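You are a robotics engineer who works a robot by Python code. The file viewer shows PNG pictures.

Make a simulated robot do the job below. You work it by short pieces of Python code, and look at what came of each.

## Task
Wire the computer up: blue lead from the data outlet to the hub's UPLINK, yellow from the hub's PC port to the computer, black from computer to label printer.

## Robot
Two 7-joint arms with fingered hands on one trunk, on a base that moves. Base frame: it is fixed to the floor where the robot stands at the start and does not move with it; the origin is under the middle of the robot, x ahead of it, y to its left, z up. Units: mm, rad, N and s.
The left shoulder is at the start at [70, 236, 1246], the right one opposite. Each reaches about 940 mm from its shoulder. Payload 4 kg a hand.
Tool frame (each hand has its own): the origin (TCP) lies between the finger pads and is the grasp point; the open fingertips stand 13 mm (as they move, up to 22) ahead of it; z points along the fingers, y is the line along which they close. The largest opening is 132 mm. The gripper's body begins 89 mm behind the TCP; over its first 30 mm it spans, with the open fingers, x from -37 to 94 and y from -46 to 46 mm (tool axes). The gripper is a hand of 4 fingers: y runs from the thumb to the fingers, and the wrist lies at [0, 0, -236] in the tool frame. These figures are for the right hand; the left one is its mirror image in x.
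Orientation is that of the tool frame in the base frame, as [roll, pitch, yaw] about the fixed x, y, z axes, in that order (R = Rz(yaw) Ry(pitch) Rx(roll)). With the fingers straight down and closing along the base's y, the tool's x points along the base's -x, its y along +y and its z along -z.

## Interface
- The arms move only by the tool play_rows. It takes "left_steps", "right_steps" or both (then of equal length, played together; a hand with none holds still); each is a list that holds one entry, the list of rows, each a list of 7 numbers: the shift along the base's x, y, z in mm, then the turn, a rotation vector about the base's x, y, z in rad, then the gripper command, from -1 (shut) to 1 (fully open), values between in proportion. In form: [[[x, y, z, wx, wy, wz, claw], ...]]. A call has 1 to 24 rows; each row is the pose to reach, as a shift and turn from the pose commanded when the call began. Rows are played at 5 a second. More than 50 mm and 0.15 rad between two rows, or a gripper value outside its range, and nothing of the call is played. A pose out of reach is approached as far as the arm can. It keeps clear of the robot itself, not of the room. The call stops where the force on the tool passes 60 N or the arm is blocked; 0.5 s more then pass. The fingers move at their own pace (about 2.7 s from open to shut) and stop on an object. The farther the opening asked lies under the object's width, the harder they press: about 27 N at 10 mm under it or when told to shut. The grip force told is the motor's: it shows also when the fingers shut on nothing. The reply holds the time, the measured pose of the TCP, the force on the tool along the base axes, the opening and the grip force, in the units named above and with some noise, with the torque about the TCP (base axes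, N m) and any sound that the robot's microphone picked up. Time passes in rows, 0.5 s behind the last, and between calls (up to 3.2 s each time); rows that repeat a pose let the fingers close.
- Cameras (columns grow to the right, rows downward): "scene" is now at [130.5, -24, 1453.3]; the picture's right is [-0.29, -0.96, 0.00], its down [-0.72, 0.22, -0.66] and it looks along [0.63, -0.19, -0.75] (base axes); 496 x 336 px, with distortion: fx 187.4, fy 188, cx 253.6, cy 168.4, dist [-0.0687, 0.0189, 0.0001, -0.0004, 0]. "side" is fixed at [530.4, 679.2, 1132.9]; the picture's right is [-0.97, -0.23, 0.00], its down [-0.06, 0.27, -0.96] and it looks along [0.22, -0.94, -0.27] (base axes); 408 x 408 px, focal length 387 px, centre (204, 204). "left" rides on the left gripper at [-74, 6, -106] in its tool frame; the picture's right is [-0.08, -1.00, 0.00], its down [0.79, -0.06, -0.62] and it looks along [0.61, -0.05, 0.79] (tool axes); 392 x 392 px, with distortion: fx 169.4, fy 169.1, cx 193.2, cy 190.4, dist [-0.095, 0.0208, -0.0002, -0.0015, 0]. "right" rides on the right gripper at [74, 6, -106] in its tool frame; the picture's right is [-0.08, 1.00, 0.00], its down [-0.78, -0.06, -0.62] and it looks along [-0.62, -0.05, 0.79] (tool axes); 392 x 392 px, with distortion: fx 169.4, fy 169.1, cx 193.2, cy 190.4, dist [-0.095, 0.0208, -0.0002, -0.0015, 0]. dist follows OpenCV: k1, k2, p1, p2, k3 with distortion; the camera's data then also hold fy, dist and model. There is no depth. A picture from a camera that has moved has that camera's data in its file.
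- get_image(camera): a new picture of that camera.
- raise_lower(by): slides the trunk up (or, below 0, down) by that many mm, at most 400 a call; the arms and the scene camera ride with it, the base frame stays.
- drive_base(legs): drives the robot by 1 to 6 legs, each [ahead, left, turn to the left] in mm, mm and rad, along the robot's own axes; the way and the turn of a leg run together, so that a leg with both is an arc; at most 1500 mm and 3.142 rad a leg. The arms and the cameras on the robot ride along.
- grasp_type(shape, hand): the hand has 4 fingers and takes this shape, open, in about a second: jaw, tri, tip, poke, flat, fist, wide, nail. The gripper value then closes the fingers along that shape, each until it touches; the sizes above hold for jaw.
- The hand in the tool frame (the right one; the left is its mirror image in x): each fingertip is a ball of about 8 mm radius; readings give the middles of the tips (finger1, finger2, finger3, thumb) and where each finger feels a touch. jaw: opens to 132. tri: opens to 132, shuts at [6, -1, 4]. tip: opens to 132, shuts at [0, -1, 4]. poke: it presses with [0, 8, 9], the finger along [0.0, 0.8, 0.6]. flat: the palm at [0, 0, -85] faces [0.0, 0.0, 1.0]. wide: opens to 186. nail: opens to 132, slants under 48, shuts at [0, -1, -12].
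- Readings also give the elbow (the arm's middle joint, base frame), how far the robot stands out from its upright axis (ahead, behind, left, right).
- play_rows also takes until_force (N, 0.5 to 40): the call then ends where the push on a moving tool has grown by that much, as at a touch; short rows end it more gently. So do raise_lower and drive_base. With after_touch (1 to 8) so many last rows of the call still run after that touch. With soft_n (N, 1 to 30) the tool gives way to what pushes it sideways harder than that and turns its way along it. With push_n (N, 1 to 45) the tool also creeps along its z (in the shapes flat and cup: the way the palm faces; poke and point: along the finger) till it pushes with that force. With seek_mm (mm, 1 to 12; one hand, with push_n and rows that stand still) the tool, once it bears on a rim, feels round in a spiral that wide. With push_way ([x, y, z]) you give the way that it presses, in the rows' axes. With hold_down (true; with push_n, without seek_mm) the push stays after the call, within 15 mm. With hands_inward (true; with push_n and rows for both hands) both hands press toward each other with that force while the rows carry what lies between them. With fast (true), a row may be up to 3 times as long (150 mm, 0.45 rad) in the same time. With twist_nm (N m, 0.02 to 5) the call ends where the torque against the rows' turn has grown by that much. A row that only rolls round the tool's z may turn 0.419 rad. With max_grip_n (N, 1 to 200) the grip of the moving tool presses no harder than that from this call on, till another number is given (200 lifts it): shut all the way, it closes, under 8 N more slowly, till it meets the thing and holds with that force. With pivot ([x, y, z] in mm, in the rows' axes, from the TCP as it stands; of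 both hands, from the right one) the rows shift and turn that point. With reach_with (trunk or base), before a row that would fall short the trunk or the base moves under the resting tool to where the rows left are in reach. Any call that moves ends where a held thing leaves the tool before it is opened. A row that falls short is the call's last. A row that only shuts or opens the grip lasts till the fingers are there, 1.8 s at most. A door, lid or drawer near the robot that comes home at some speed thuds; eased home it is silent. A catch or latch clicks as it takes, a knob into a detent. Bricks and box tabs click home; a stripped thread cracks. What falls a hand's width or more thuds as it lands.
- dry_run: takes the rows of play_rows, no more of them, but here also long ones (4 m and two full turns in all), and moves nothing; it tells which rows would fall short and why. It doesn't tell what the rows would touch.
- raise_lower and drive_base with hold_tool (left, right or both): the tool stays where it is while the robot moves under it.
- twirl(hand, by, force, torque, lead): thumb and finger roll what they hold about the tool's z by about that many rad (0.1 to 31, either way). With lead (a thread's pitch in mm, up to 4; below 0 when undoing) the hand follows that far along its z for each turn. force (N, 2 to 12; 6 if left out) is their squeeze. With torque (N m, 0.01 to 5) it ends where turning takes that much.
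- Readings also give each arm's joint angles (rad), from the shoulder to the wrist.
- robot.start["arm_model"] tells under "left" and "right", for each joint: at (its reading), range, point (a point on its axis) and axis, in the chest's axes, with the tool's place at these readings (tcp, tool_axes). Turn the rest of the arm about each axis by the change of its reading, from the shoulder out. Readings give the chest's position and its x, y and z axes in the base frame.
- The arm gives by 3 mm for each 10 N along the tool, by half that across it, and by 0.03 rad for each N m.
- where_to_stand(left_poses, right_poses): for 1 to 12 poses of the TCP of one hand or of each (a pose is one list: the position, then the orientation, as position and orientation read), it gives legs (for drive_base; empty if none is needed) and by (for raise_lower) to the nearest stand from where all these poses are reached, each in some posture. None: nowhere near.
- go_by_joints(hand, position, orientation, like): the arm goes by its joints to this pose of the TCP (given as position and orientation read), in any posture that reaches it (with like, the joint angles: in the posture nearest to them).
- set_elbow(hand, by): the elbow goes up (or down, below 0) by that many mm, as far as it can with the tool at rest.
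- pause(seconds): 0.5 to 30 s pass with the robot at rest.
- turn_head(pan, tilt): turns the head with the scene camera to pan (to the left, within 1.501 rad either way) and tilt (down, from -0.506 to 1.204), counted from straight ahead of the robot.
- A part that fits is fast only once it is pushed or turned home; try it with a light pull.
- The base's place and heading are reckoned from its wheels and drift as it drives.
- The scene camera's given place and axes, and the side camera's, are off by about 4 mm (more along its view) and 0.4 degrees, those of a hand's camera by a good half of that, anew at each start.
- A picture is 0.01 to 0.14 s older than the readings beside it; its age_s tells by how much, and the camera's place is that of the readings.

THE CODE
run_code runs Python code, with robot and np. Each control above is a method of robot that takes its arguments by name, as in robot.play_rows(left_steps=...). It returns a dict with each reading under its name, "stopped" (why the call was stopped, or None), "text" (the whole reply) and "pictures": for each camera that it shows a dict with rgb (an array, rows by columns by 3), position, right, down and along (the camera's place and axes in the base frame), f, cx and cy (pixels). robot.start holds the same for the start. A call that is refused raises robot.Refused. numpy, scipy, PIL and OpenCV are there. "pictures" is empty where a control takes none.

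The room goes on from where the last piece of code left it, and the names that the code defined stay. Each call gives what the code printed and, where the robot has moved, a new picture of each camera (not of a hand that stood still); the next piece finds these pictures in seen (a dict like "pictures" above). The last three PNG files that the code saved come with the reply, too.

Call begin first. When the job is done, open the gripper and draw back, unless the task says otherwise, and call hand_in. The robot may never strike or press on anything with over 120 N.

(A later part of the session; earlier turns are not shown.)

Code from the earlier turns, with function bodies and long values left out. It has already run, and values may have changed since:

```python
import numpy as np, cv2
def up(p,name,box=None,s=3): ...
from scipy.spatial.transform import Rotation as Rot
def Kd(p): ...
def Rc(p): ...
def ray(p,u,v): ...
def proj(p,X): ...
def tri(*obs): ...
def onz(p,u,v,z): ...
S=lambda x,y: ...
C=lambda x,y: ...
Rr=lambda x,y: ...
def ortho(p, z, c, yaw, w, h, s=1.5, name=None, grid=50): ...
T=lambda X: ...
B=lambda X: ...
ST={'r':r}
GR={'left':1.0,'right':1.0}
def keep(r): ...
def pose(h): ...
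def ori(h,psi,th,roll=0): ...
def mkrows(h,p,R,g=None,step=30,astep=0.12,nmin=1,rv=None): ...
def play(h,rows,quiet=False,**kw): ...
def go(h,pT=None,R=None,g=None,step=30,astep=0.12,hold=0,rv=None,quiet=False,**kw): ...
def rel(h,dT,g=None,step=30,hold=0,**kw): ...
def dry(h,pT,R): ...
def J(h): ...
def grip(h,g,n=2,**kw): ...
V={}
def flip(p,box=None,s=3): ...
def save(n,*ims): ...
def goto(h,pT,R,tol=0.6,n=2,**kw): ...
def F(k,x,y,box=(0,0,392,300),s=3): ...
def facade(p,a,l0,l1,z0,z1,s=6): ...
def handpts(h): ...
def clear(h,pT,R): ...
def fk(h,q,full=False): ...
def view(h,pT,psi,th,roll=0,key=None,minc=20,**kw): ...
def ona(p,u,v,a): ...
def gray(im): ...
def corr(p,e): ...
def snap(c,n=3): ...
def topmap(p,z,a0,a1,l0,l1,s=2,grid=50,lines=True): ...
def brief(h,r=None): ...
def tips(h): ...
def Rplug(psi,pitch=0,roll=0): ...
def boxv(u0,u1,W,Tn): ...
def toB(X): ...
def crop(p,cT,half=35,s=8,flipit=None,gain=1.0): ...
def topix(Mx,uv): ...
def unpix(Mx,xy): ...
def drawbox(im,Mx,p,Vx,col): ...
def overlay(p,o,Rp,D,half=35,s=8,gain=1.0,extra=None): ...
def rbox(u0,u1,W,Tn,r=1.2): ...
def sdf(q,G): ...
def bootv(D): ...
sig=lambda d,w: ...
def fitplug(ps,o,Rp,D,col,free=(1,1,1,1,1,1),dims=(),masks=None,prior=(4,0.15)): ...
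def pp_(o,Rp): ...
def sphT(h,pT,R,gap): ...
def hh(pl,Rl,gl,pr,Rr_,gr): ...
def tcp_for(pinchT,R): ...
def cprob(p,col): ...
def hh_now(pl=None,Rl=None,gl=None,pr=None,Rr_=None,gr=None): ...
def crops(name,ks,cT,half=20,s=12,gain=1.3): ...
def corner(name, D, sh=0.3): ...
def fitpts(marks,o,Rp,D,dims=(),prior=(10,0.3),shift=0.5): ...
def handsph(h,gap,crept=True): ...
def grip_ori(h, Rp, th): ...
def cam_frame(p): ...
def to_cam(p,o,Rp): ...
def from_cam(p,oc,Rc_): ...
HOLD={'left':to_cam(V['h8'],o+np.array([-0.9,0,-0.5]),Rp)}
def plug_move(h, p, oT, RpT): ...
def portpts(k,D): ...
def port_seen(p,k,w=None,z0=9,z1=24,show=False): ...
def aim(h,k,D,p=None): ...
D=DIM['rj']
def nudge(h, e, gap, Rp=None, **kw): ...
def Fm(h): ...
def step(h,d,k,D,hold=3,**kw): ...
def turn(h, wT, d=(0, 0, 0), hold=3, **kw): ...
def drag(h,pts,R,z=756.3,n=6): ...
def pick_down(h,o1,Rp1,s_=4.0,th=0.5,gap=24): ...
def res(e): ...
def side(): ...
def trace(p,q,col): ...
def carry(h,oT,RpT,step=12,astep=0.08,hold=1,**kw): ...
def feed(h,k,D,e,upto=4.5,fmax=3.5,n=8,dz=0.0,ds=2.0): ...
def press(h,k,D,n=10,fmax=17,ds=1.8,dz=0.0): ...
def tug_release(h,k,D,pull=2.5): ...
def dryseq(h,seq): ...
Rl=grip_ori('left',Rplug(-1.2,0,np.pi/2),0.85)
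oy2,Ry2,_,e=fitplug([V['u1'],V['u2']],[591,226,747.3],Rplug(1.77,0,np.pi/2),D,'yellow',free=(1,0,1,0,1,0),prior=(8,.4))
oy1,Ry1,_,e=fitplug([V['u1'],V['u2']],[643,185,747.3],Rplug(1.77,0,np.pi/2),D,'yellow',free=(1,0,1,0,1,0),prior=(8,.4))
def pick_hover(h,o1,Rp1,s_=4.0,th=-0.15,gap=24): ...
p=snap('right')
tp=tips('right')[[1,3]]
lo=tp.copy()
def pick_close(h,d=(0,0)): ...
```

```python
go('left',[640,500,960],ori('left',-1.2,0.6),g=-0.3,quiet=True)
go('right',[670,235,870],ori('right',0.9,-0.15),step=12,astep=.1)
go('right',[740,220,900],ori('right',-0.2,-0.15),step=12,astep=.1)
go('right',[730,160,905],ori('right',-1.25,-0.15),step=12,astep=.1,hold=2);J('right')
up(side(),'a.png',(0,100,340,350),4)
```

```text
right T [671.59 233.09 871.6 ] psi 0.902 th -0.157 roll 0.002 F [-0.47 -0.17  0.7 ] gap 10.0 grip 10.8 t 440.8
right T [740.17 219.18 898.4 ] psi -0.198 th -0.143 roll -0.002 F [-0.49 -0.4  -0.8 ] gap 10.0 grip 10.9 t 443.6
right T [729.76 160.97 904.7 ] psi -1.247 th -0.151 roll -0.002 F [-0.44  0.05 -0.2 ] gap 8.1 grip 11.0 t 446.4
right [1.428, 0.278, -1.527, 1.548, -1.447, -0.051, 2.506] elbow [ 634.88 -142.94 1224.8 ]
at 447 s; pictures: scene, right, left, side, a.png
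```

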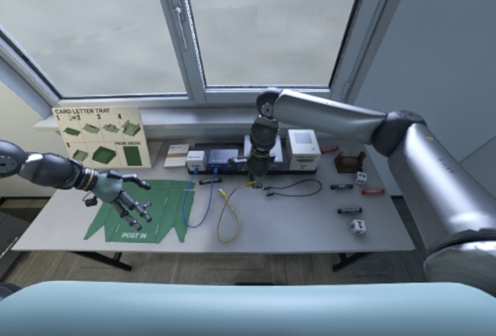

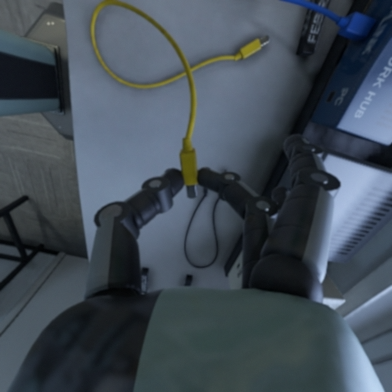

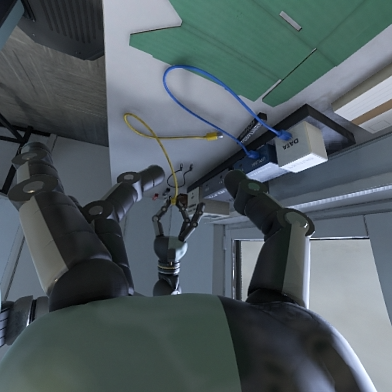

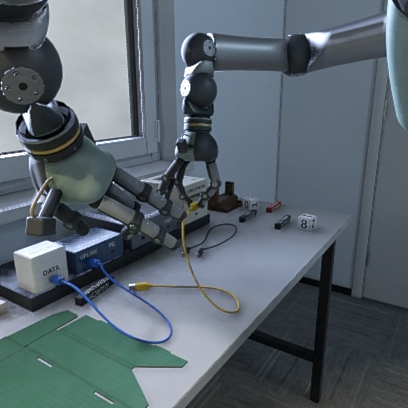

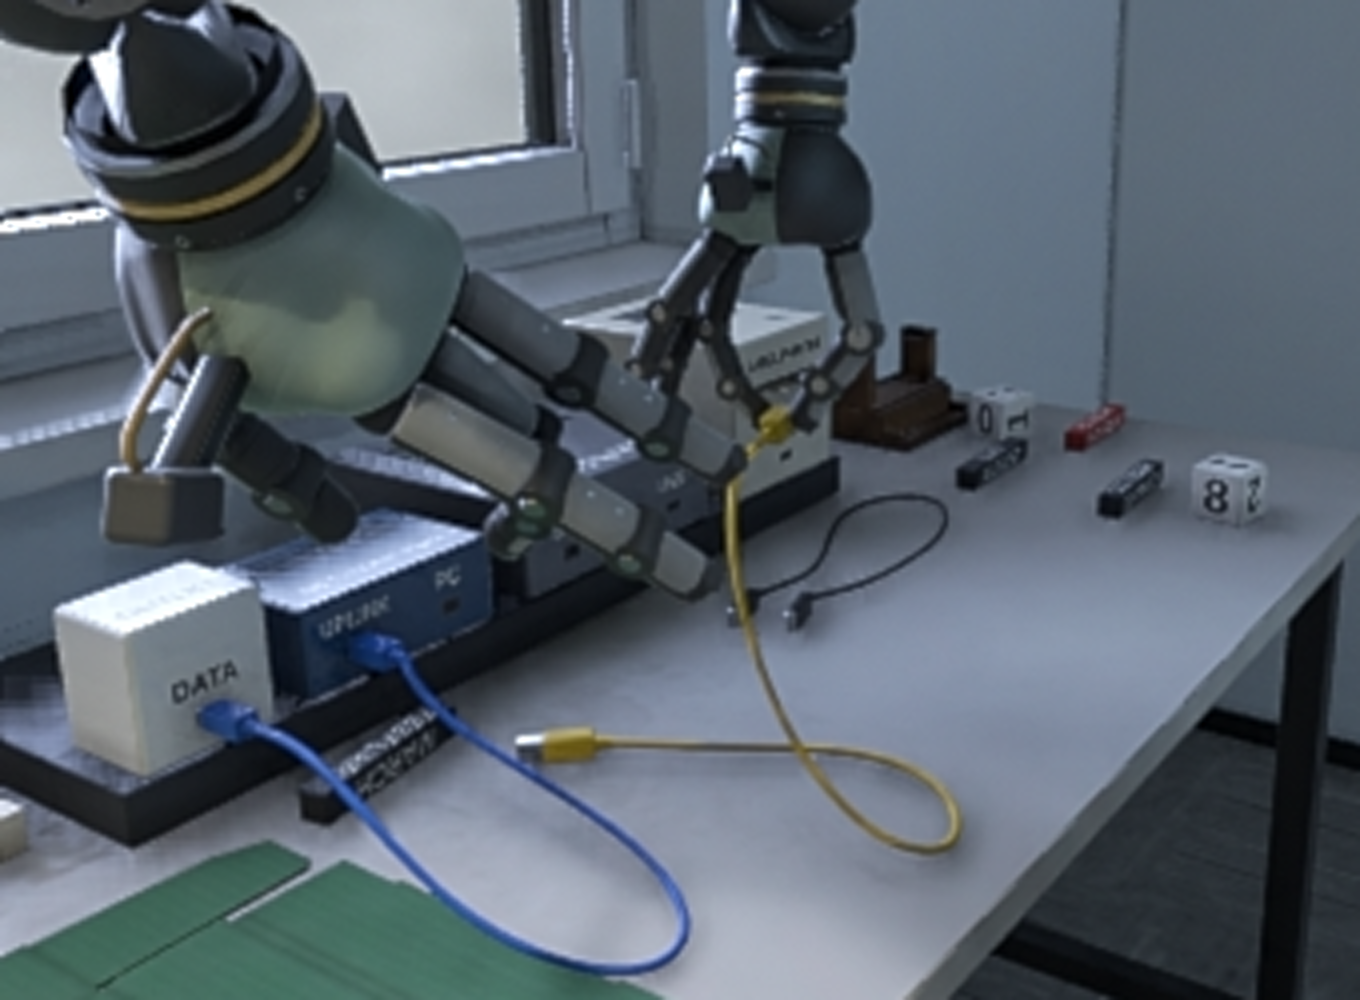

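```python
pr,Rr_=pose('right');pinch=T(pr+Rr_@[0,-1,4.2]);print(pinch)
cab=trace(snap('right'),side(),'yellow');print(cab[::4].round())
Rp=Rplug(-1.25,0,np.pi/2);o=pinch+Rp[:,0]*4.5-[0,0,3.5]
Rl=grip_ori('left',Rp,0.85);tl=tcp_for(o-Rp[:,0]*20,Rl)
def cabclear(pT,R,gap=30):
    a_,ra=sphT('left',pT,R,gap);cb=cab[np.linalg.norm(cab-pinch,axis=1)>45]
    d=np.linalg.norm(a_[:,None]-cb[None],axis=2)-ra[:,None];return round(d.min(),1),int(d.min(1).argmin())
print(hh_now(tl,Rl,14),cabclear(tl,Rl))
plan=[('h3',o-Rp[:,0]*75+[0,0,25]-Rp[:,2]*25,ori('left',-1.7,0.6)),('x',o-Rp[:,0]*110+Rp[:,2]*50+[0,0,70],Rl),('h2',o-Rp[:,0]*65+Rp[:,2]*55+[0,0,10],grip_ori('left',Rp,0.45)),('h1',o-Rp[:,0]*55+Rp[:,2]*28,Rl)]
for k,pT,R_ in plan: print(k,pT,hh_now(pT,R_),cabclear(pT,R_,45))
```

```text
[728.6  161.25 900.55]
[[670. 249. 925.]
 [635. 293. 788.]
 [676. 270. 837.]
 [787. 306. 754.]
 [787. 298. 748.]
 [707. 238. 868.]
 [688. 220. 917.]
 [718. 202. 897.]
 [723. 187. 903.]
 [725. 178. 898.]
 [721. 169. 899.]
 [728. 162. 896.]]
(np.float64(3.6), (15, 16), np.float64(49.1)) (np.float64(-0.8), 48)
h3 [730.1  236.04 922.05] (np.float64(18.2), (44, 89), np.float64(18.2)) (np.float64(-3.5), 4)
x [647.89 245.6  967.05] (np.float64(42.4), (15, 89), np.float64(42.4)) (np.float64(8.9), 0)
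h2 [657.33 201.32 907.05] (np.float64(46.6), (15, 23), np.float64(71.5)) (np.float64(30.8), 15)
h1 [686.11 200.35 897.05] (np.float64(31.6), (15, 19), np.float64(61.7)) (np.float64(8.9), 70)
at 448 s; pictures: none, as the robot has not moved
```

```python
def viewR(h,pT,R,key,**kw):
    r=go(h,pT,R,hold=4,quiet=True,**kw)
    if r['stopped'] or 'out of reach' in r['text']:
        brief(h);J(h);raise RuntimeError('short')
    V[key]=snap(h)
R3=ori('left',-1.8,0.7);p3=np.array([745,240,945.]);print(hh_now(p3,R3))
viewR('left',p3,R3,'h3')
go('left',[690,290,970],ori('left',-1.5,0.8),quiet=True)
go('left',plan[1][1],Rl,astep=.1);J('left')
viewR('left',plan[2][1],plan[2][2],'h2',step=15)
viewR('left',plan[3][1],plan[3][2],'h1',step=15);J('left')
crops('a.png',['h1','h2','h3'],o-Rp[:,0]*15,25,10)
```

```text
(np.float64(13.9), (15, 77), np.float64(13.9))
left T [649.77 244.38 967.  ] psi -0.624 th 1.571 roll 1.569 F [ 0.42  0.58 -0.6 ] gap 46.0 grip 0.0 t 457.0
left [0.164, 0.993, -1.449, 2.307, 0.932, -0.075, -2.793] elbow [ 331.5   662.73 1056.6 ]
left T [654.74 206.43 911.4 ] psi 0.335 th 1.574 roll 1.565 F [-0.73 -0.06 -0.6 ] gap 46.0 grip 0.0 t 458.5
    ['left hand out of reach, approached as far as the arm can: row 5 (row 5: joint 5, 7 at its end (1 is at the shoulder); short by 7.0 mm and 0.035 rad)']
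left [0.216, 0.524, -1.667, 2.004, 1.461, -0.15, -3.014] elbow [354.73 536.06 959.7 ]
Traceback (most recent call last):
  File "code79", line 11, in <module>
    viewR('left',plan[2][1],plan[2][2],'h2',step=15)
    ~~~~~^^^^^^^^^^^^^^^^^^^^^^^^^^^^^^^^^^^^^^^^^^^
  File "code79", line 5, in viewR
    brief(h);J(h);raise RuntimeError('short')
                  ^^^^^^^^^^^^^^^^^^^^^^^^^^^
RuntimeError: short
at 459 s; pictures: scene, left, side
```

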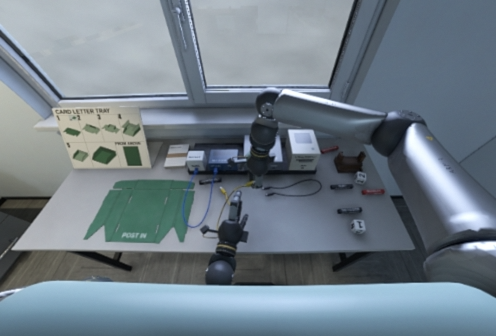

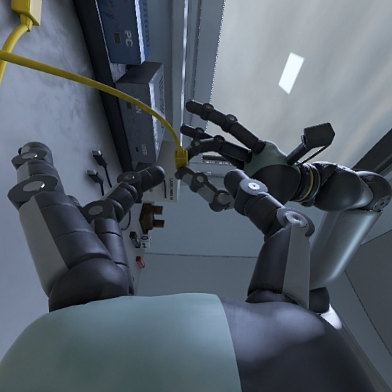

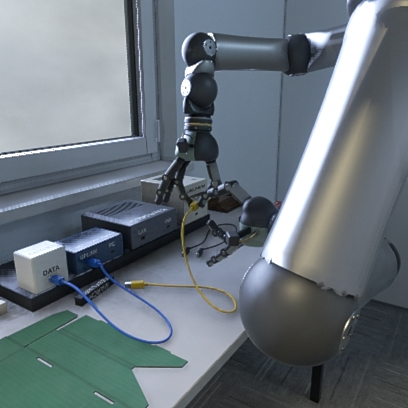

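```python
V['h2']=snap('left')
dryseq('left',[(plan[3][1],Rl),(tl,Rl)])
viewR('left',plan[3][1],plan[3][2],'h1',step=15);J('left')
crops('a.png',['h1','h2','h3'],o-Rp[:,0]*15,25,10)
```

```text
2 every row is in reach
left [0.408, 0.778, -1.695, 1.99, 1.044, -0.101, -2.655] elbow [ 394.44  615.88 1018.4 ]
at 461 s; pictures: scene, left, side, a.png
```

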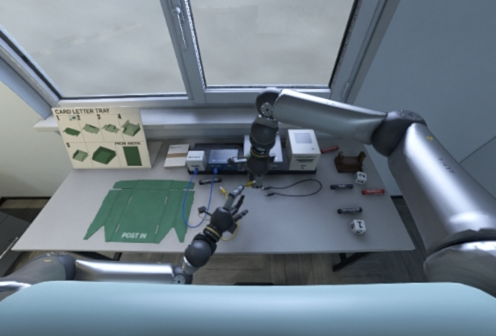

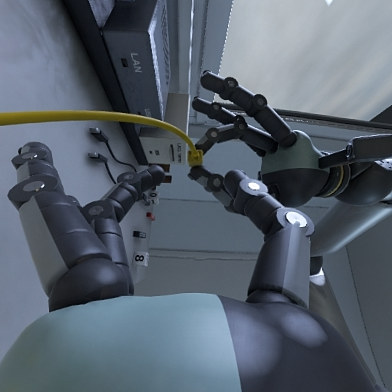

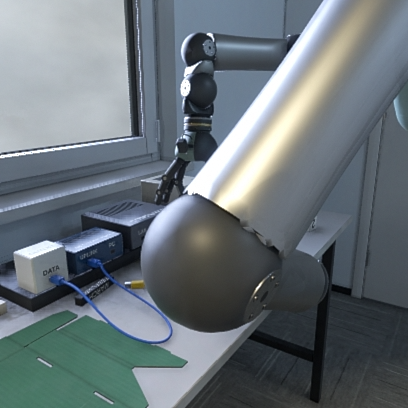

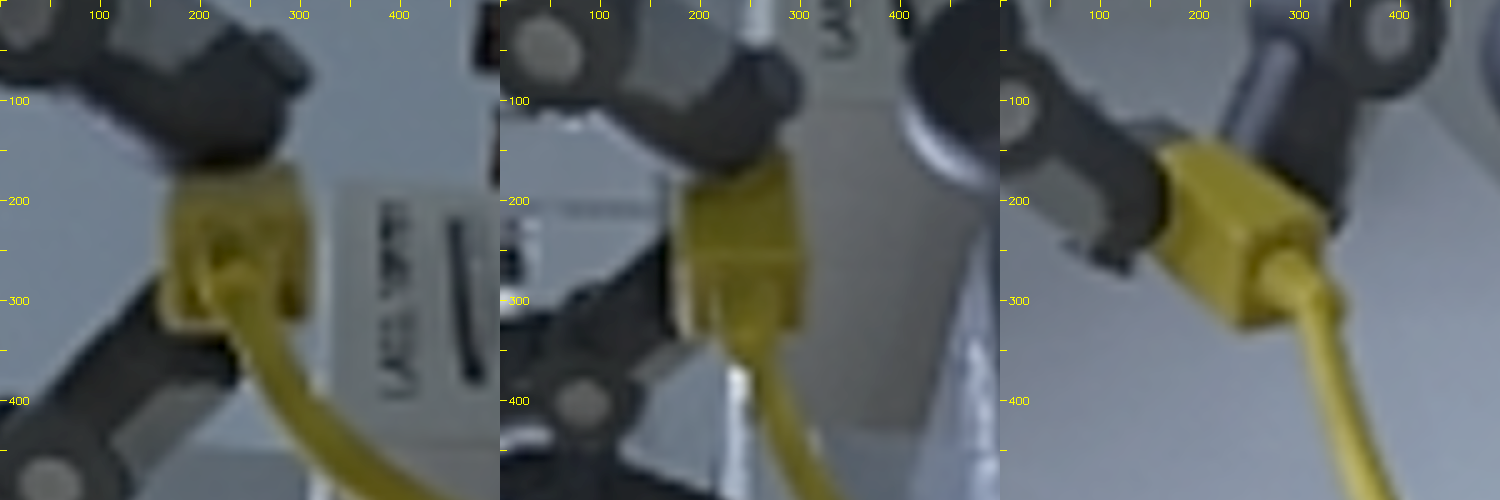

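```python
marks={'h1':dict(rtl=(168,218),rtr=(314,222),rbr=(306,332),rbl=(161,332),ftr=(297,160),ftl=(172,166)),
'h2':dict(rtl=(172,255),rtr=(308,256),rbr=(301,333),rbl=(176,340),ftr=(291,146)),
'h3':dict(rbl=(245,240),rtl=(330,218),rbr=(238,330),fbl=(152,146),ftl=(222,137),fbr=(146,228))}
o,Rp,_=fitpts(marks,o,Rp,D);pp_(o,Rp)
save('b.png',*[overlay(V[k],o,Rp,D,30,8)[0] for k in ['h1','h2','h3']])
def approach(o,Rp,D,TH=0.85,s_=20.5,gap=26):
    Rl=grip_ori('left',Rp,TH);tl=tcp_for(o-Rp[:,0]*s_,Rl);print(tl,hh_now(tl,Rl,14))
    goto('left',tl-T(Rl[:,2])*20,Rl,g=(gap+4)/66-1,tol=1.0,step=10);V['h4']=snap('left')
    goto('left',tl,Rl,g=gap/66-1,step=4,until_force=3,n=1);V['h5']=snap('left')
    print((tips('left')[[1,3]]-o)@Rp,ST['r'].get('left_touch'))
    save('a.png',overlay(V['h4'],o,Rp,D,35,10,gain=1.3)[0],overlay(V['h5'],o,Rp,D,35,10,extra=np.r_[tips('left')[[1,3]],[o-Rp[:,0]*s_]],gain=1.3)[0])
approach(o,Rp,D)
```

```text
rms px 0.47 shifts [-0.35  0.03  0.45 -0.04  0.03  0.  ] sd [0.77 0.54 0.49] [0.96 0.78 0.76]
plug o [730.09 157.58 899.21] psi -1.259 pitch 0.076 roll 1.546
[720.39 179.05 896.98] (np.float64(4.3), (15, 15), np.float64(49.0))
left T [704.11 188.23 897.7 ] psi 0.017 th 1.619 roll 1.493 F [-0.06 -0.13 -0.2 ] gap 30.5 grip 0.1 t 462.8
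left T [717.82 179.25 899.3 ] psi -0.006 th 1.618 roll 1.492 F [-0.19 -0.07 -0.5 ] gap 24.3 grip 0.0 t 465.1
[[-20.91 -18.68   1.71]
 [-21.81  25.02   2.16]] None
at 465 s; pictures: scene, left, side, b.png, a.png
```

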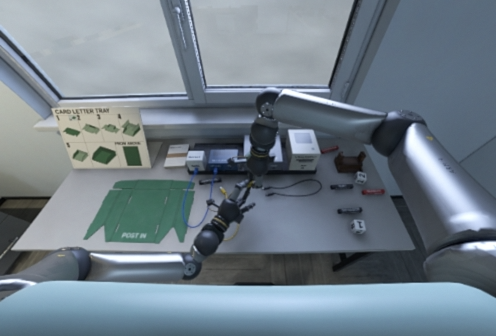

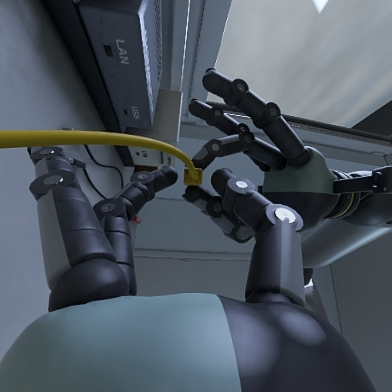

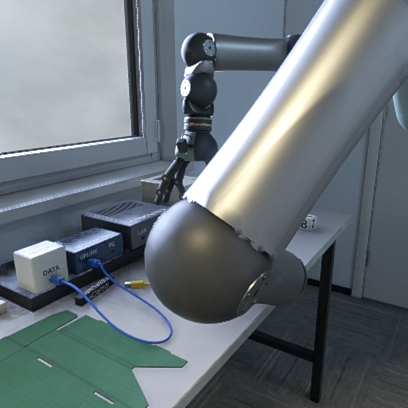

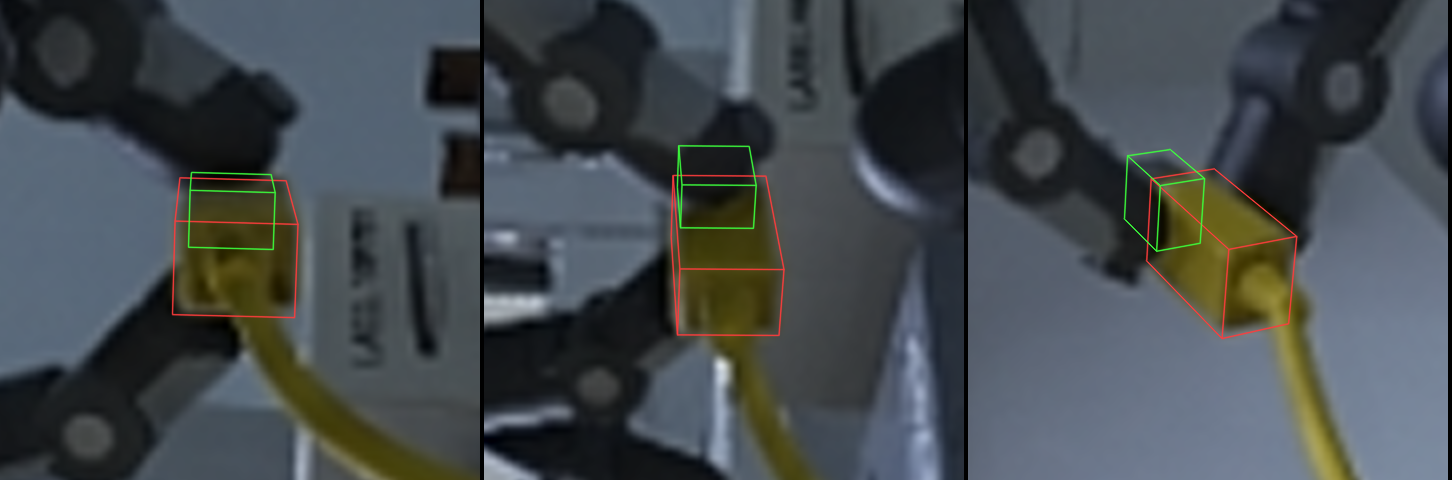

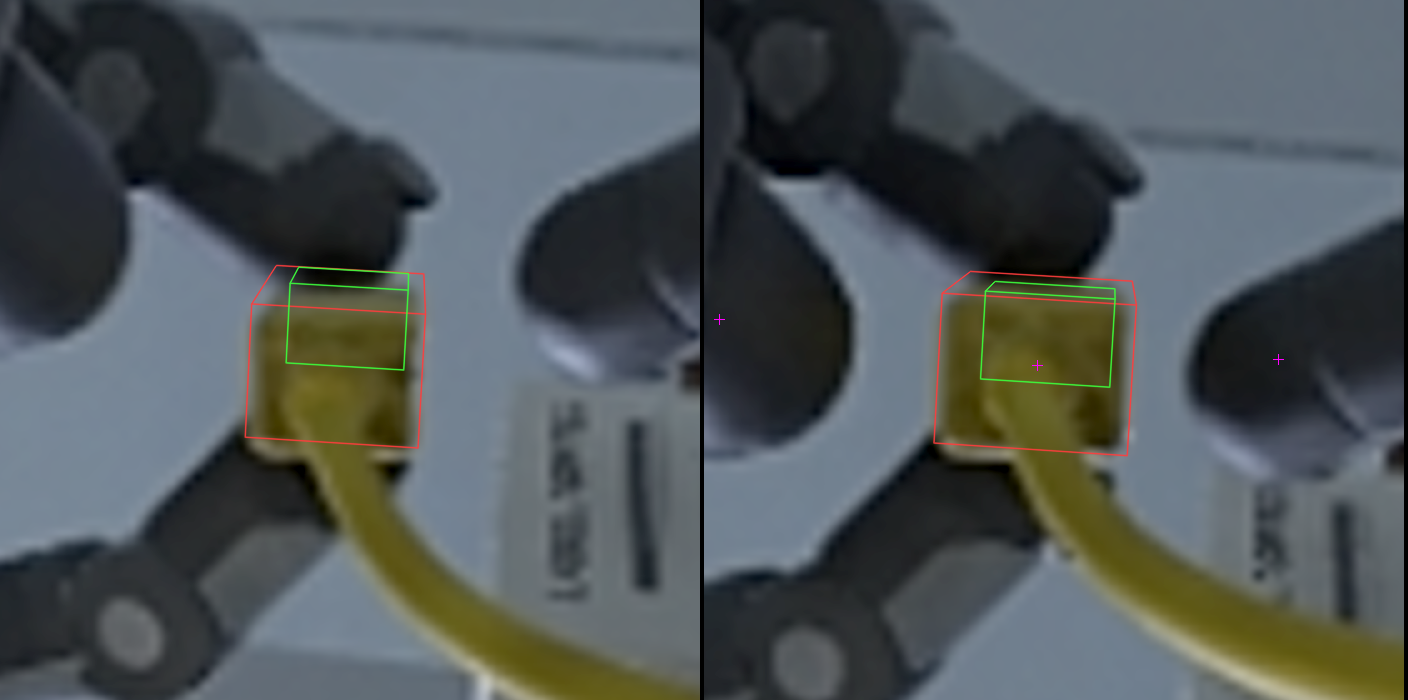

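```python
def takeover(o,Rp,D,trim,away,g=-0.93,lo=9.5,hi=15,g0=-0.7):
    rel('left',Rp@np.array(trim,float),g=g0,hold=2);V['h6']=snap('left')
    r=grip('left',g,6,max_grip_n=25);brief('left');print(r.get('left_touch'),r['left_fingertips'],r['right_wrist_force'])
    tc=r.get('left_touch')
    if tc and tc[1] is not None and tc[3] is not None and lo<r['left_finger_gap']<hi:
        r=grip('right',-0.62,4);brief('right')
        r=rel('right',away,step=8,until_force=4,hold=1);brief('left');print(r.get('left_touch'),r['left_fingertips'])
    V['h8']=snap('left')
    save('a.png',overlay(V['h6'],o,Rp,D,30,12,gain=1.3)[0],overlay(V['h8'],o,Rp,D,30,12,gain=1.3)[0])
takeover(o,Rp,D,[0.6,-1.2,-1.3],Rp[:,0]*35+[0,0,25])
```

```text
left T [721.22 178.71 896.3 ] psi -0.006 th 1.618 roll 1.492 F [ 0.13 -0.06  0.6 ] gap 19.9 grip 0.0 t 466.2
left T [721.   178.73 896.6 ] psi -0.006 th 1.618 roll 1.492 F [ 2.29  0.43 -0.4 ] gap 12.5 grip 21.1 t 469.1
[None, [0.1, 6.6, 4.4], None, [-0.1, -6.3, 3.3]] [[-23.0, 78.4, 2.6], [0.5, 12.5, 4.0], [22.5, 79.2, 3.2], [-0.2, -13.5, 2.7]] [-1.7, 2.7, -1.1]
right T [729.34 162.1  906.9 ] psi -1.247 th -0.151 roll -0.002 F [ 0.49  0.4  -0.2 ] gap 25.0 grip 0.1 t 471.1
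right T [739.38 126.89 933.1 ] psi -1.247 th -0.152 roll -0.002 F [ 0.71  0.37 -0.1 ] gap 25.0 grip 0.0 t 473.4
left T [720.79 178.44 896.6 ] psi -0.006 th 1.618 roll 1.492 F [ 0.14 -1.23  0.4 ] gap 12.5 grip 20.6 t 473.4
[None, [0.0, 7.6, 4.0], None, [-0.2, -6.8, 2.2]] [[-23.0, 78.4, 2.6], [0.5, 12.5, 4.0], [23.3, 78.1, 3.9], [-0.2, -13.5, 2.7]]
at 473 s; pictures: scene, right, left, side, a.png
```

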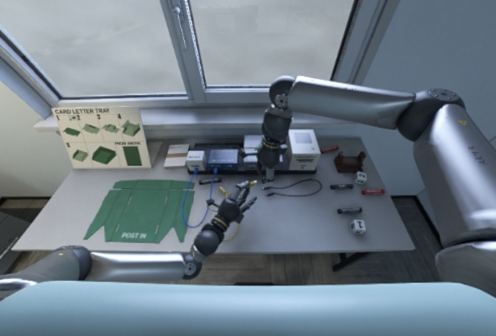

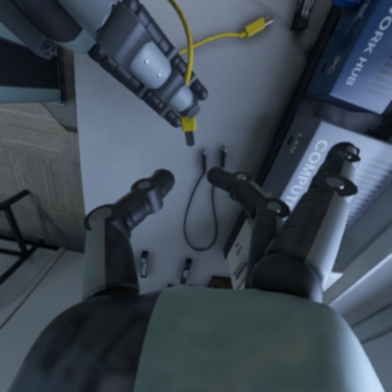

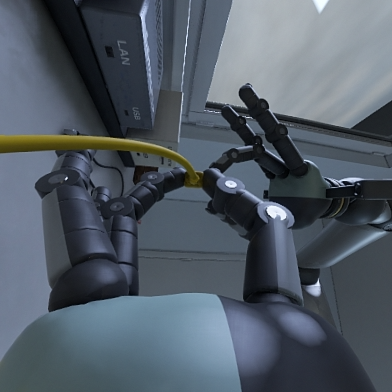

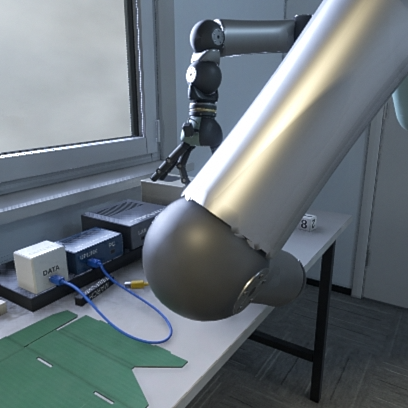

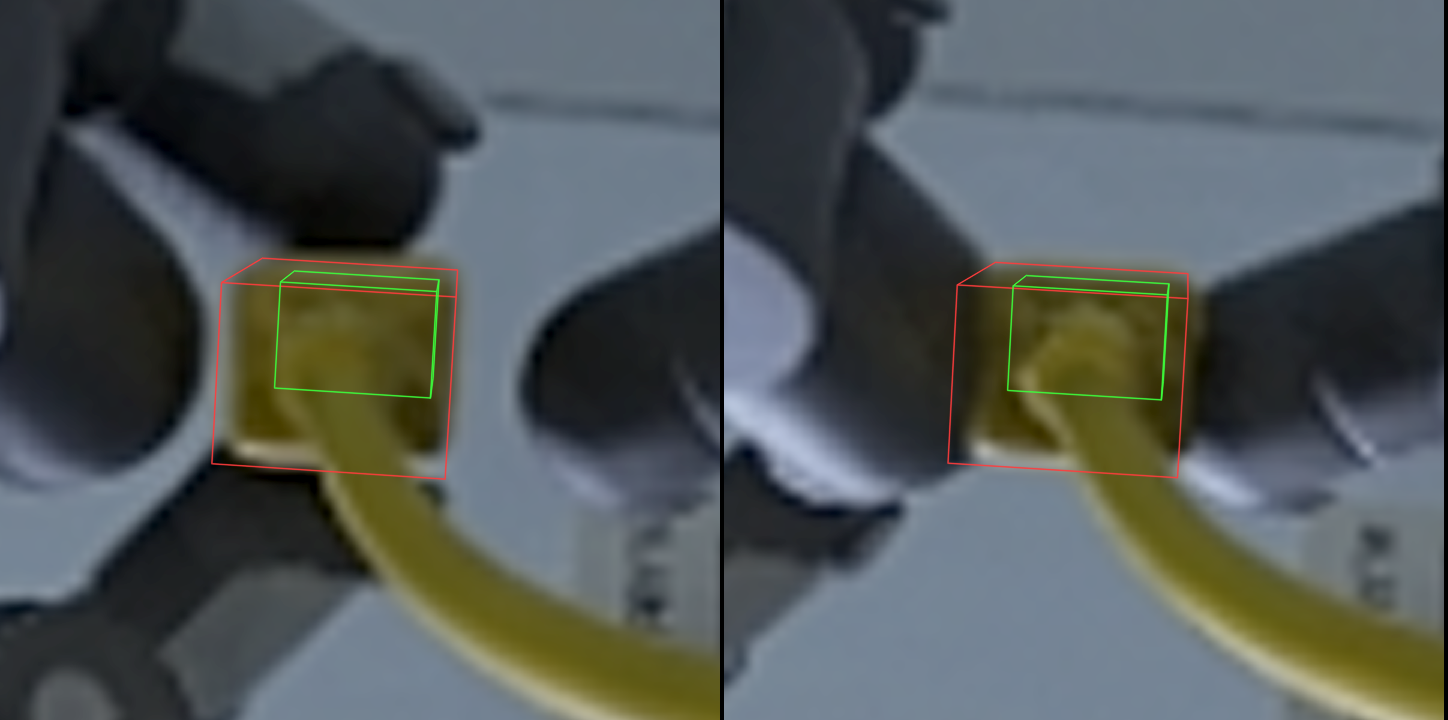

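```python
HOLD['left']=to_cam(V['h8'],o+Rp@np.array([0,-0.7,0.4]),Rp)
go('right',[720,0,980],ori('right',-0.3,0.1),quiet=True)
go('right',[680,-170,980],ori('right',1.0,0.4),g=-0.3)
carry('left',[700,120,930],Rplug(-1.25,0,0.8))
up(side(),'b.png',(0,100,340,350),3)
carry('left',[700,90,950],Rplug(-1.25,0,0),hold=3)
up(side(),'a.png',(0,100,340,350),4)
```

```text
right T [ 676.41 -171.    977.5 ] psi 0.994 th 0.405 roll -0.001 F [-1.18  0.31 -0.4 ] gap 45.9 grip 0.0 t 478.6
left T [691.69 145.71 930.8 ] psi -1.255 th 1.021 roll 0.800 F [ 0.01 -0.32 -0.2 ] gap 12.5 grip 21.1 t 481.7
left T [692.88 111.89 951.8 ] psi -1.247 th 0.856 roll -0.001 F [-0.2   0.25  0.3 ] gap 12.5 grip 21.1 t 485.0
at 485 s; pictures: scene, right, left, side, b.png, a.png
```

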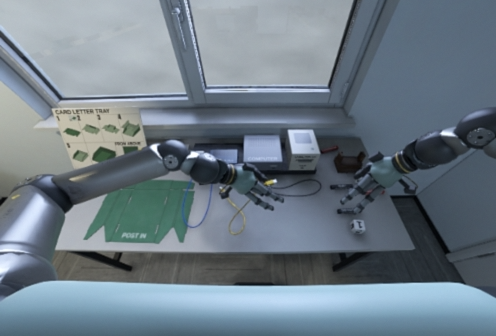

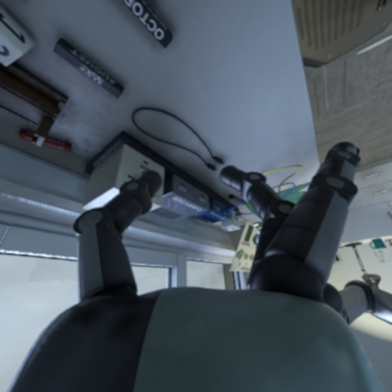

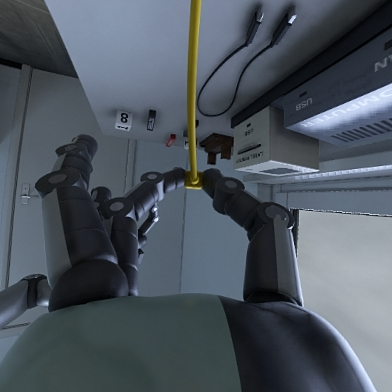

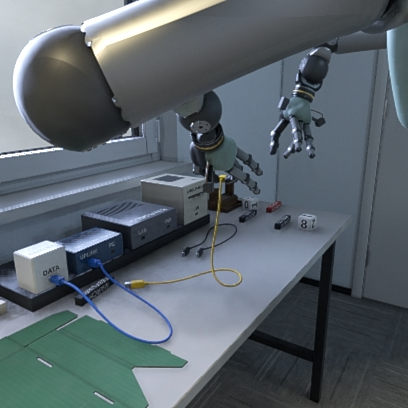

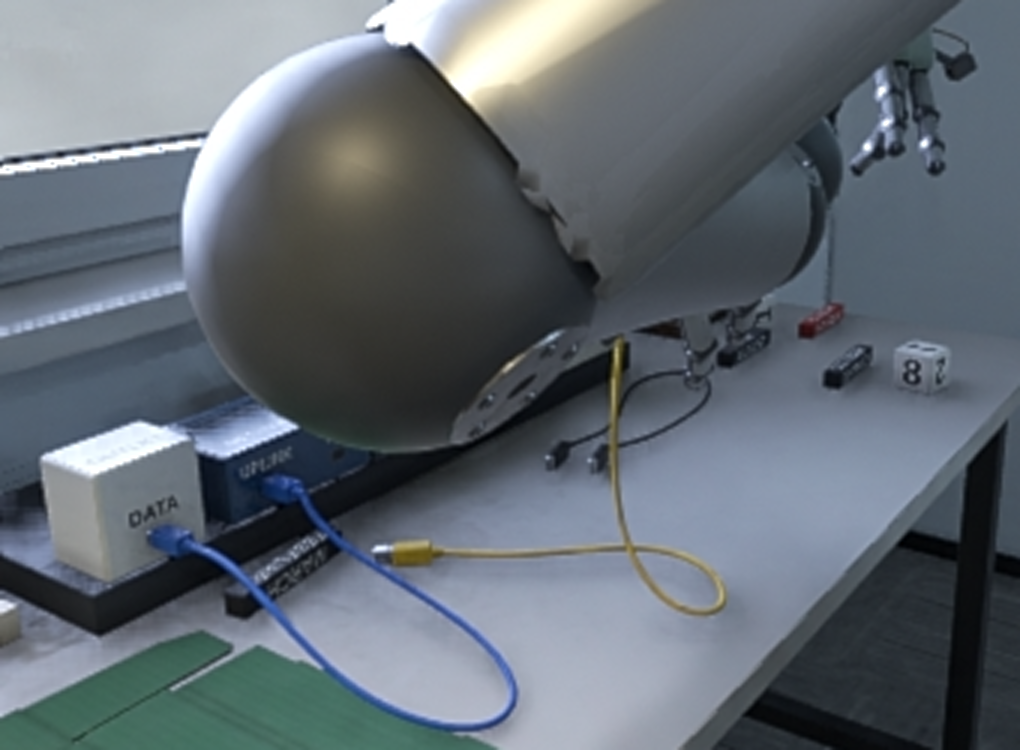

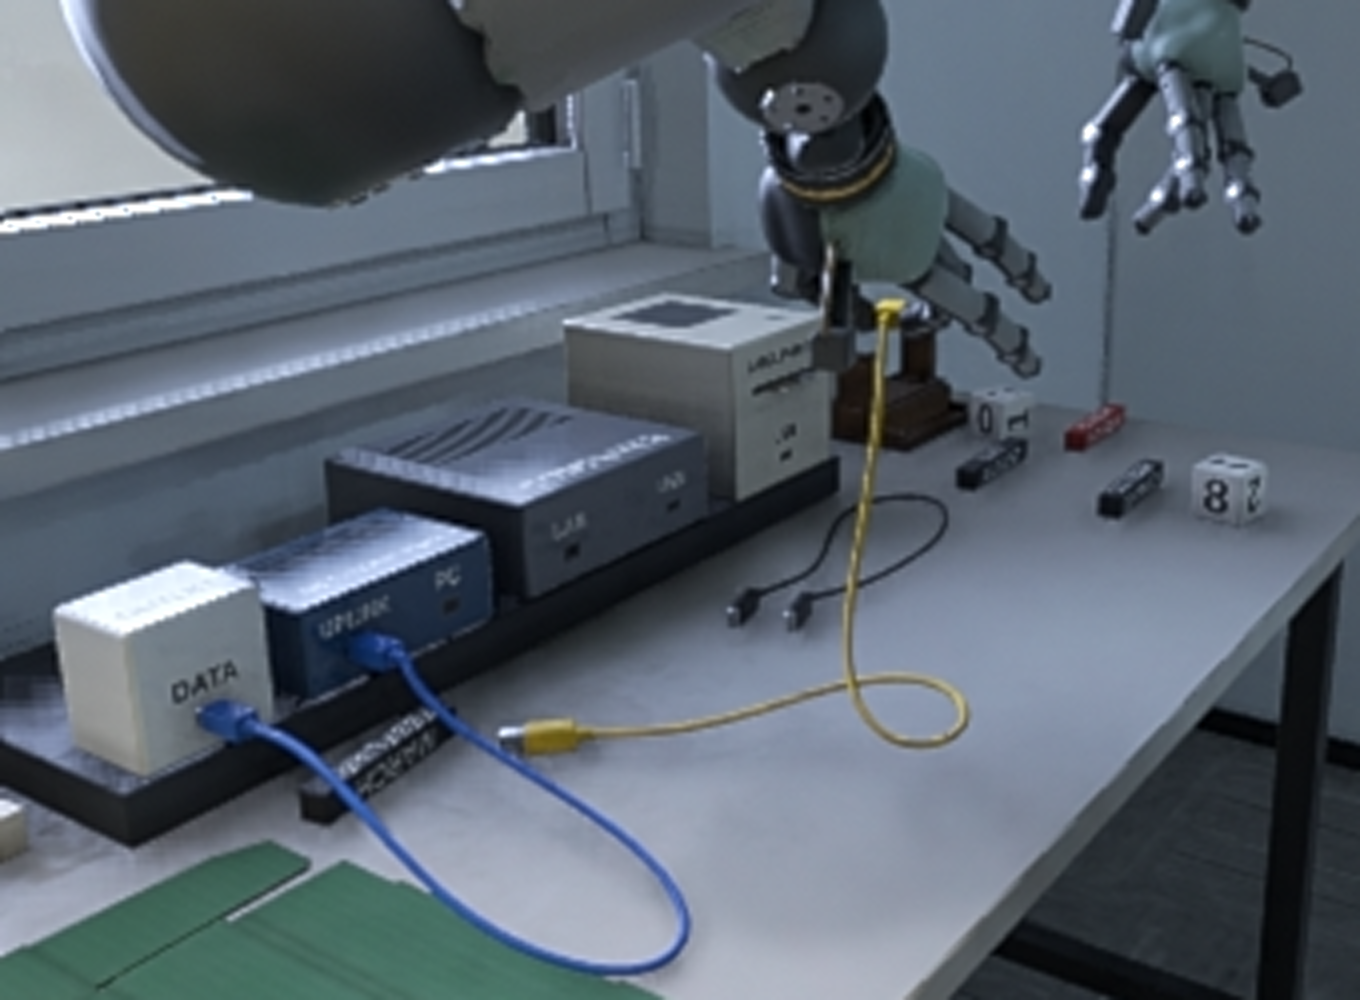

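```python
go('right',[620,-260,980],ori('right',1.0,0.4),quiet=True)
carry('left',[690,90,1030],Rplug(-0.7),hold=2)
a=cv2.resize(side()['rgb'][60:350,0:340],None,fx=2.2,fy=2.2,interpolation=cv2.INTER_CUBIC)
carry('left',[720,70,1080],Rplug(-0.3),hold=4)
b=cv2.resize(side()['rgb'][60:350,0:340],None,fx=2.2,fy=2.2,interpolation=cv2.INTER_CUBIC)
save('a.png',a,b);J('left')
```

```text
left T [ 673.19  106.9  1033.6 ] psi -0.700 th 0.858 roll 0.005 F [-0.56 -0.21 -0.8 ] gap 12.5 grip 20.4 t 489.2
left T [ 695.06   78.02 1083.1 ] psi -0.308 th 0.858 roll 0.004 F [-0.08 -0.35 -0.5 ] gap 12.5 grip 20.9 t 491.7
left [2.026, -0.009, -1.778, 2.239, -1.463, -0.569, 2.005] elbow [ 608.21  354.07 1419.9 ]
at 492 s; pictures: scene, right, left, side, a.png
```

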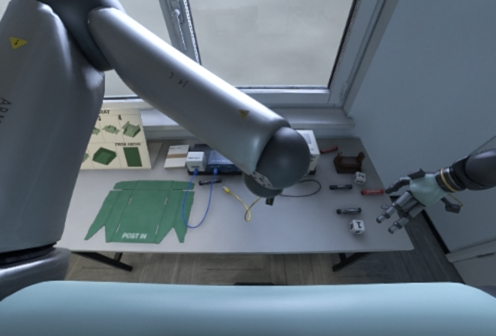

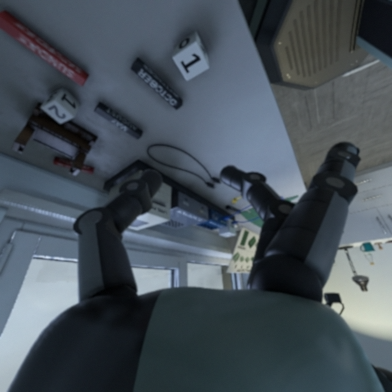

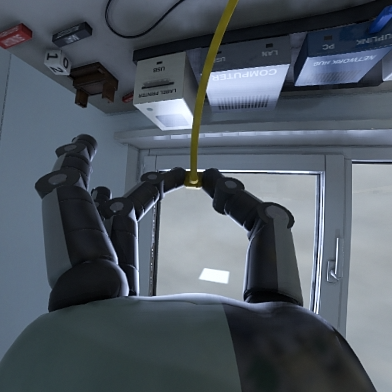

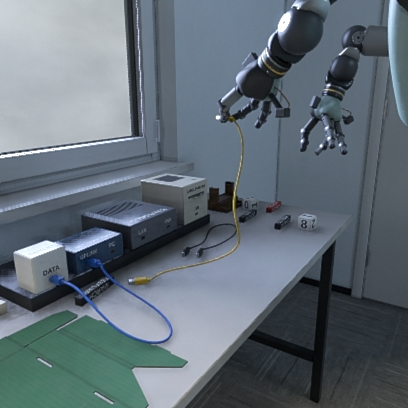

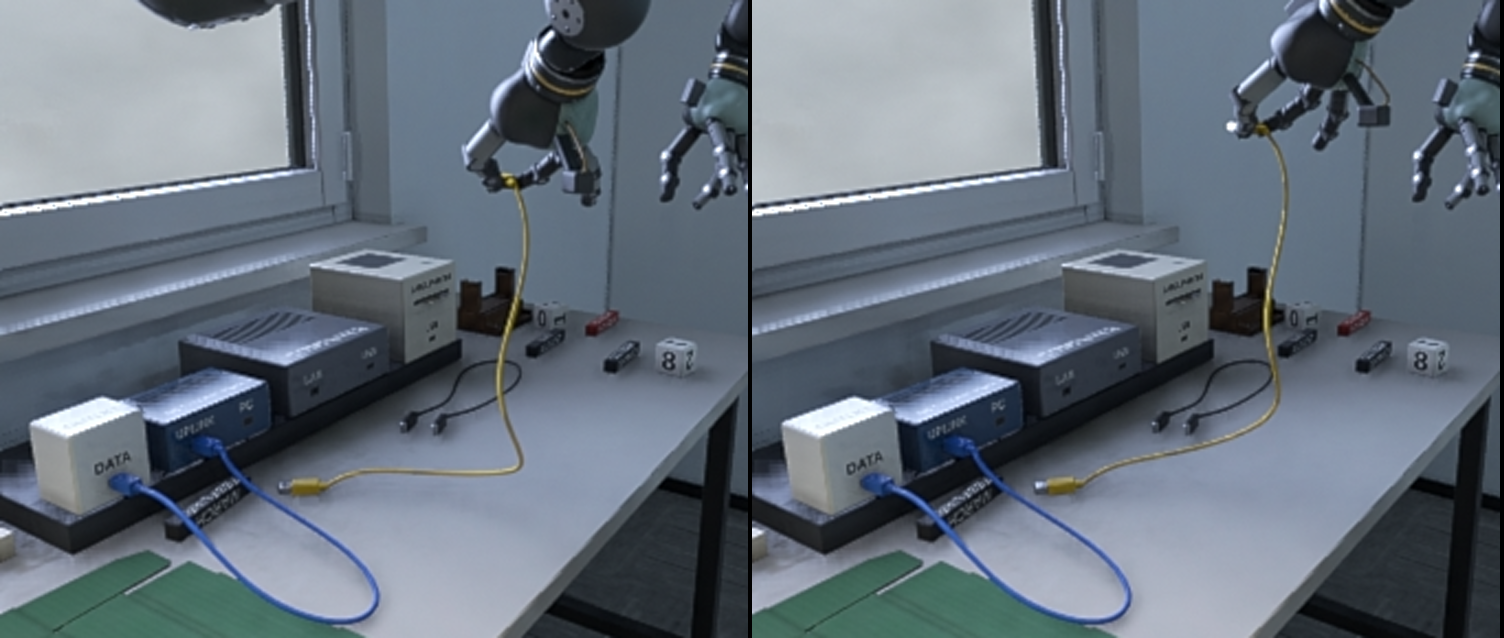

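```python
go('right',[560,-330,950],ori('right',1.0,0.4),quiet=True)
t,R=plug_move('left',snap('left',1),np.array([650,-90,1080.]),Rplug(-1.3));print(hh_now(t,R));dryseq('left',[(t,R)])
carry('left',[690,40,1080],Rplug(-1.1))
carry('left',[650,-90,1080],Rplug(-1.3),hold=3)
up(side(),'a.png',(0,60,340,350),3);J('left')
```

```text
(np.float64(200.2), (60, 37), np.float64(99.0))
3 every row is in reach
left T [ 680.93   62.39 1082.9 ] psi -1.098 th 0.860 roll 0.004 F [ 0.21  0.29 -1.  ] gap 12.5 grip 21.1 t 495.7
left T [ 642.17  -66.9  1080.  ] psi -1.299 th 0.858 roll 0.001 F [-0.66 -0.24 -0.3 ] gap 12.5 grip 20.6 t 498.9
left [1.77, 0.227, -1.71, 2.058, -0.642, -0.305, 0.459] elbow [ 628.66  438.33 1336.9 ]
at 499 s; pictures: scene, right, left, side, a.png
```

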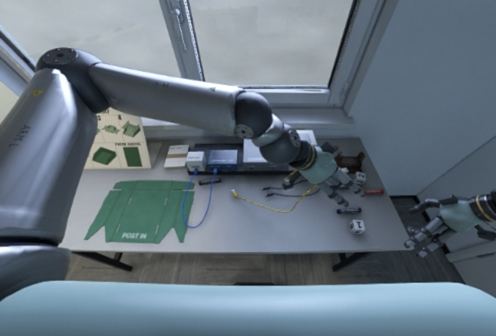

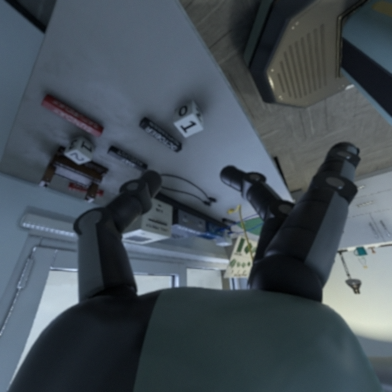

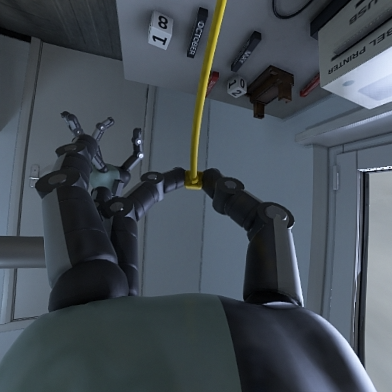

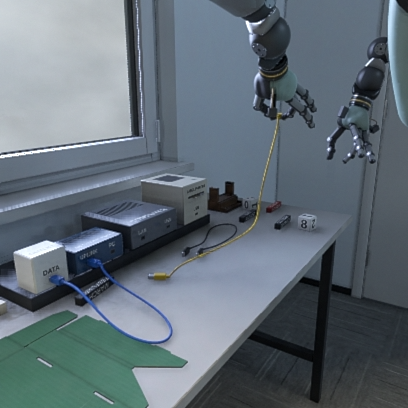

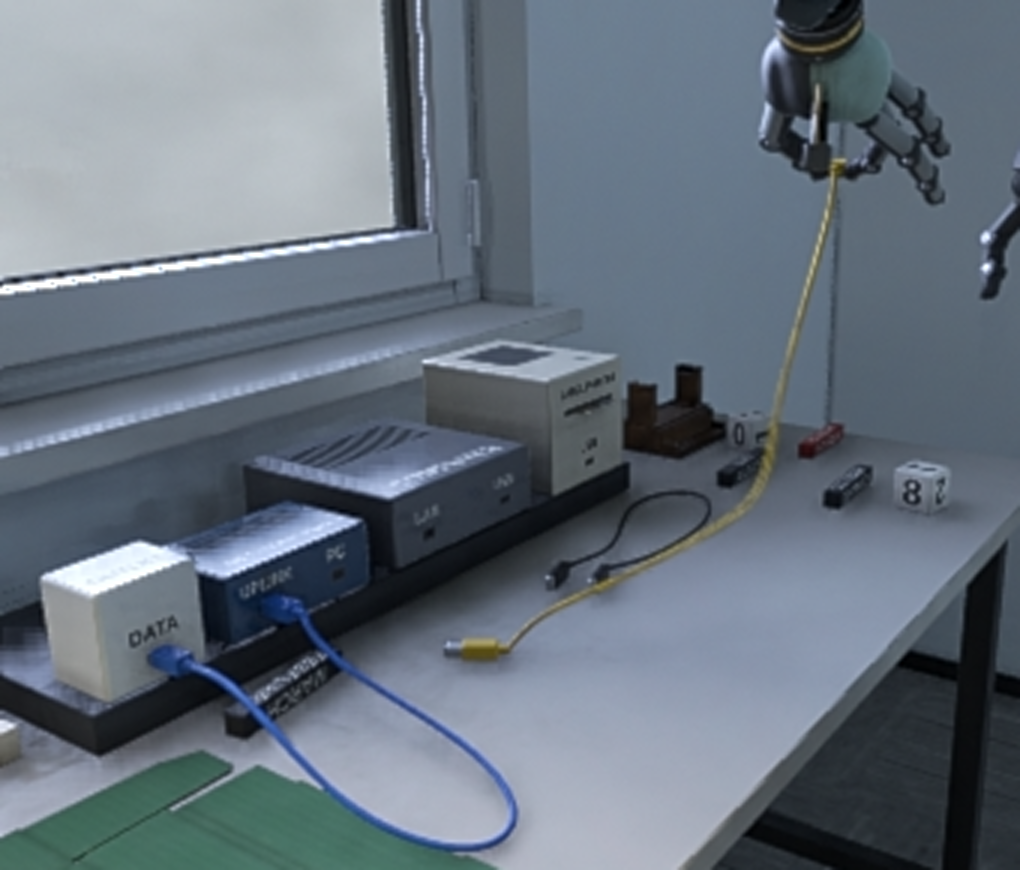

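```python
t,R=plug_move('left',snap('left',1),np.array([625,-175,1090.]),Rplug(-1.4));print(hh_now(t,R));dryseq('left',[(t,R)])
carry('left',[625,-175,1090],Rplug(-1.4),hold=3)
a=cv2.resize(side()['rgb'][60:350,0:340],None,fx=2.2,fy=2.2,interpolation=cv2.INTER_CUBIC)
carry('left',[680,100,1060],Rplug(-0.8),step=18)
carry('left',[730,250,980],Rplug(-0.2),hold=3)
b=cv2.resize(side()['rgb'][60:350,0:340],None,fx=2.2,fy=2.2,interpolation=cv2.INTER_CUBIC)
save('a.png',a,b);J('left')
```

```text
(np.float64(134.5), (60, 41), np.float64(99.0))
1 every row is in reach
left T [ 620.56 -150.31 1092.6 ] psi -1.404 th 0.850 roll 0.003 F [-0.14  0.37 -0.1 ] gap 12.5 grip 21.2 t 501.7
left T [ 662.93  117.8  1065.3 ] psi -0.796 th 0.859 roll 0.002 F [-0.44  0.05  0.5 ] gap 12.5 grip 20.9 t 505.9
left T [707.07 255.29 982.6 ] psi -0.207 th 0.855 roll 0.003 F [-0.13 -0.8  -0.2 ] gap 12.5 grip 20.6 t 509.6
left [1.84, 0.435, -2.122, 2.459, -1.3, -1.012, 1.831] elbow [ 610.48  513.09 1342.9 ]
at 510 s; pictures: scene, left, side, a.png
```

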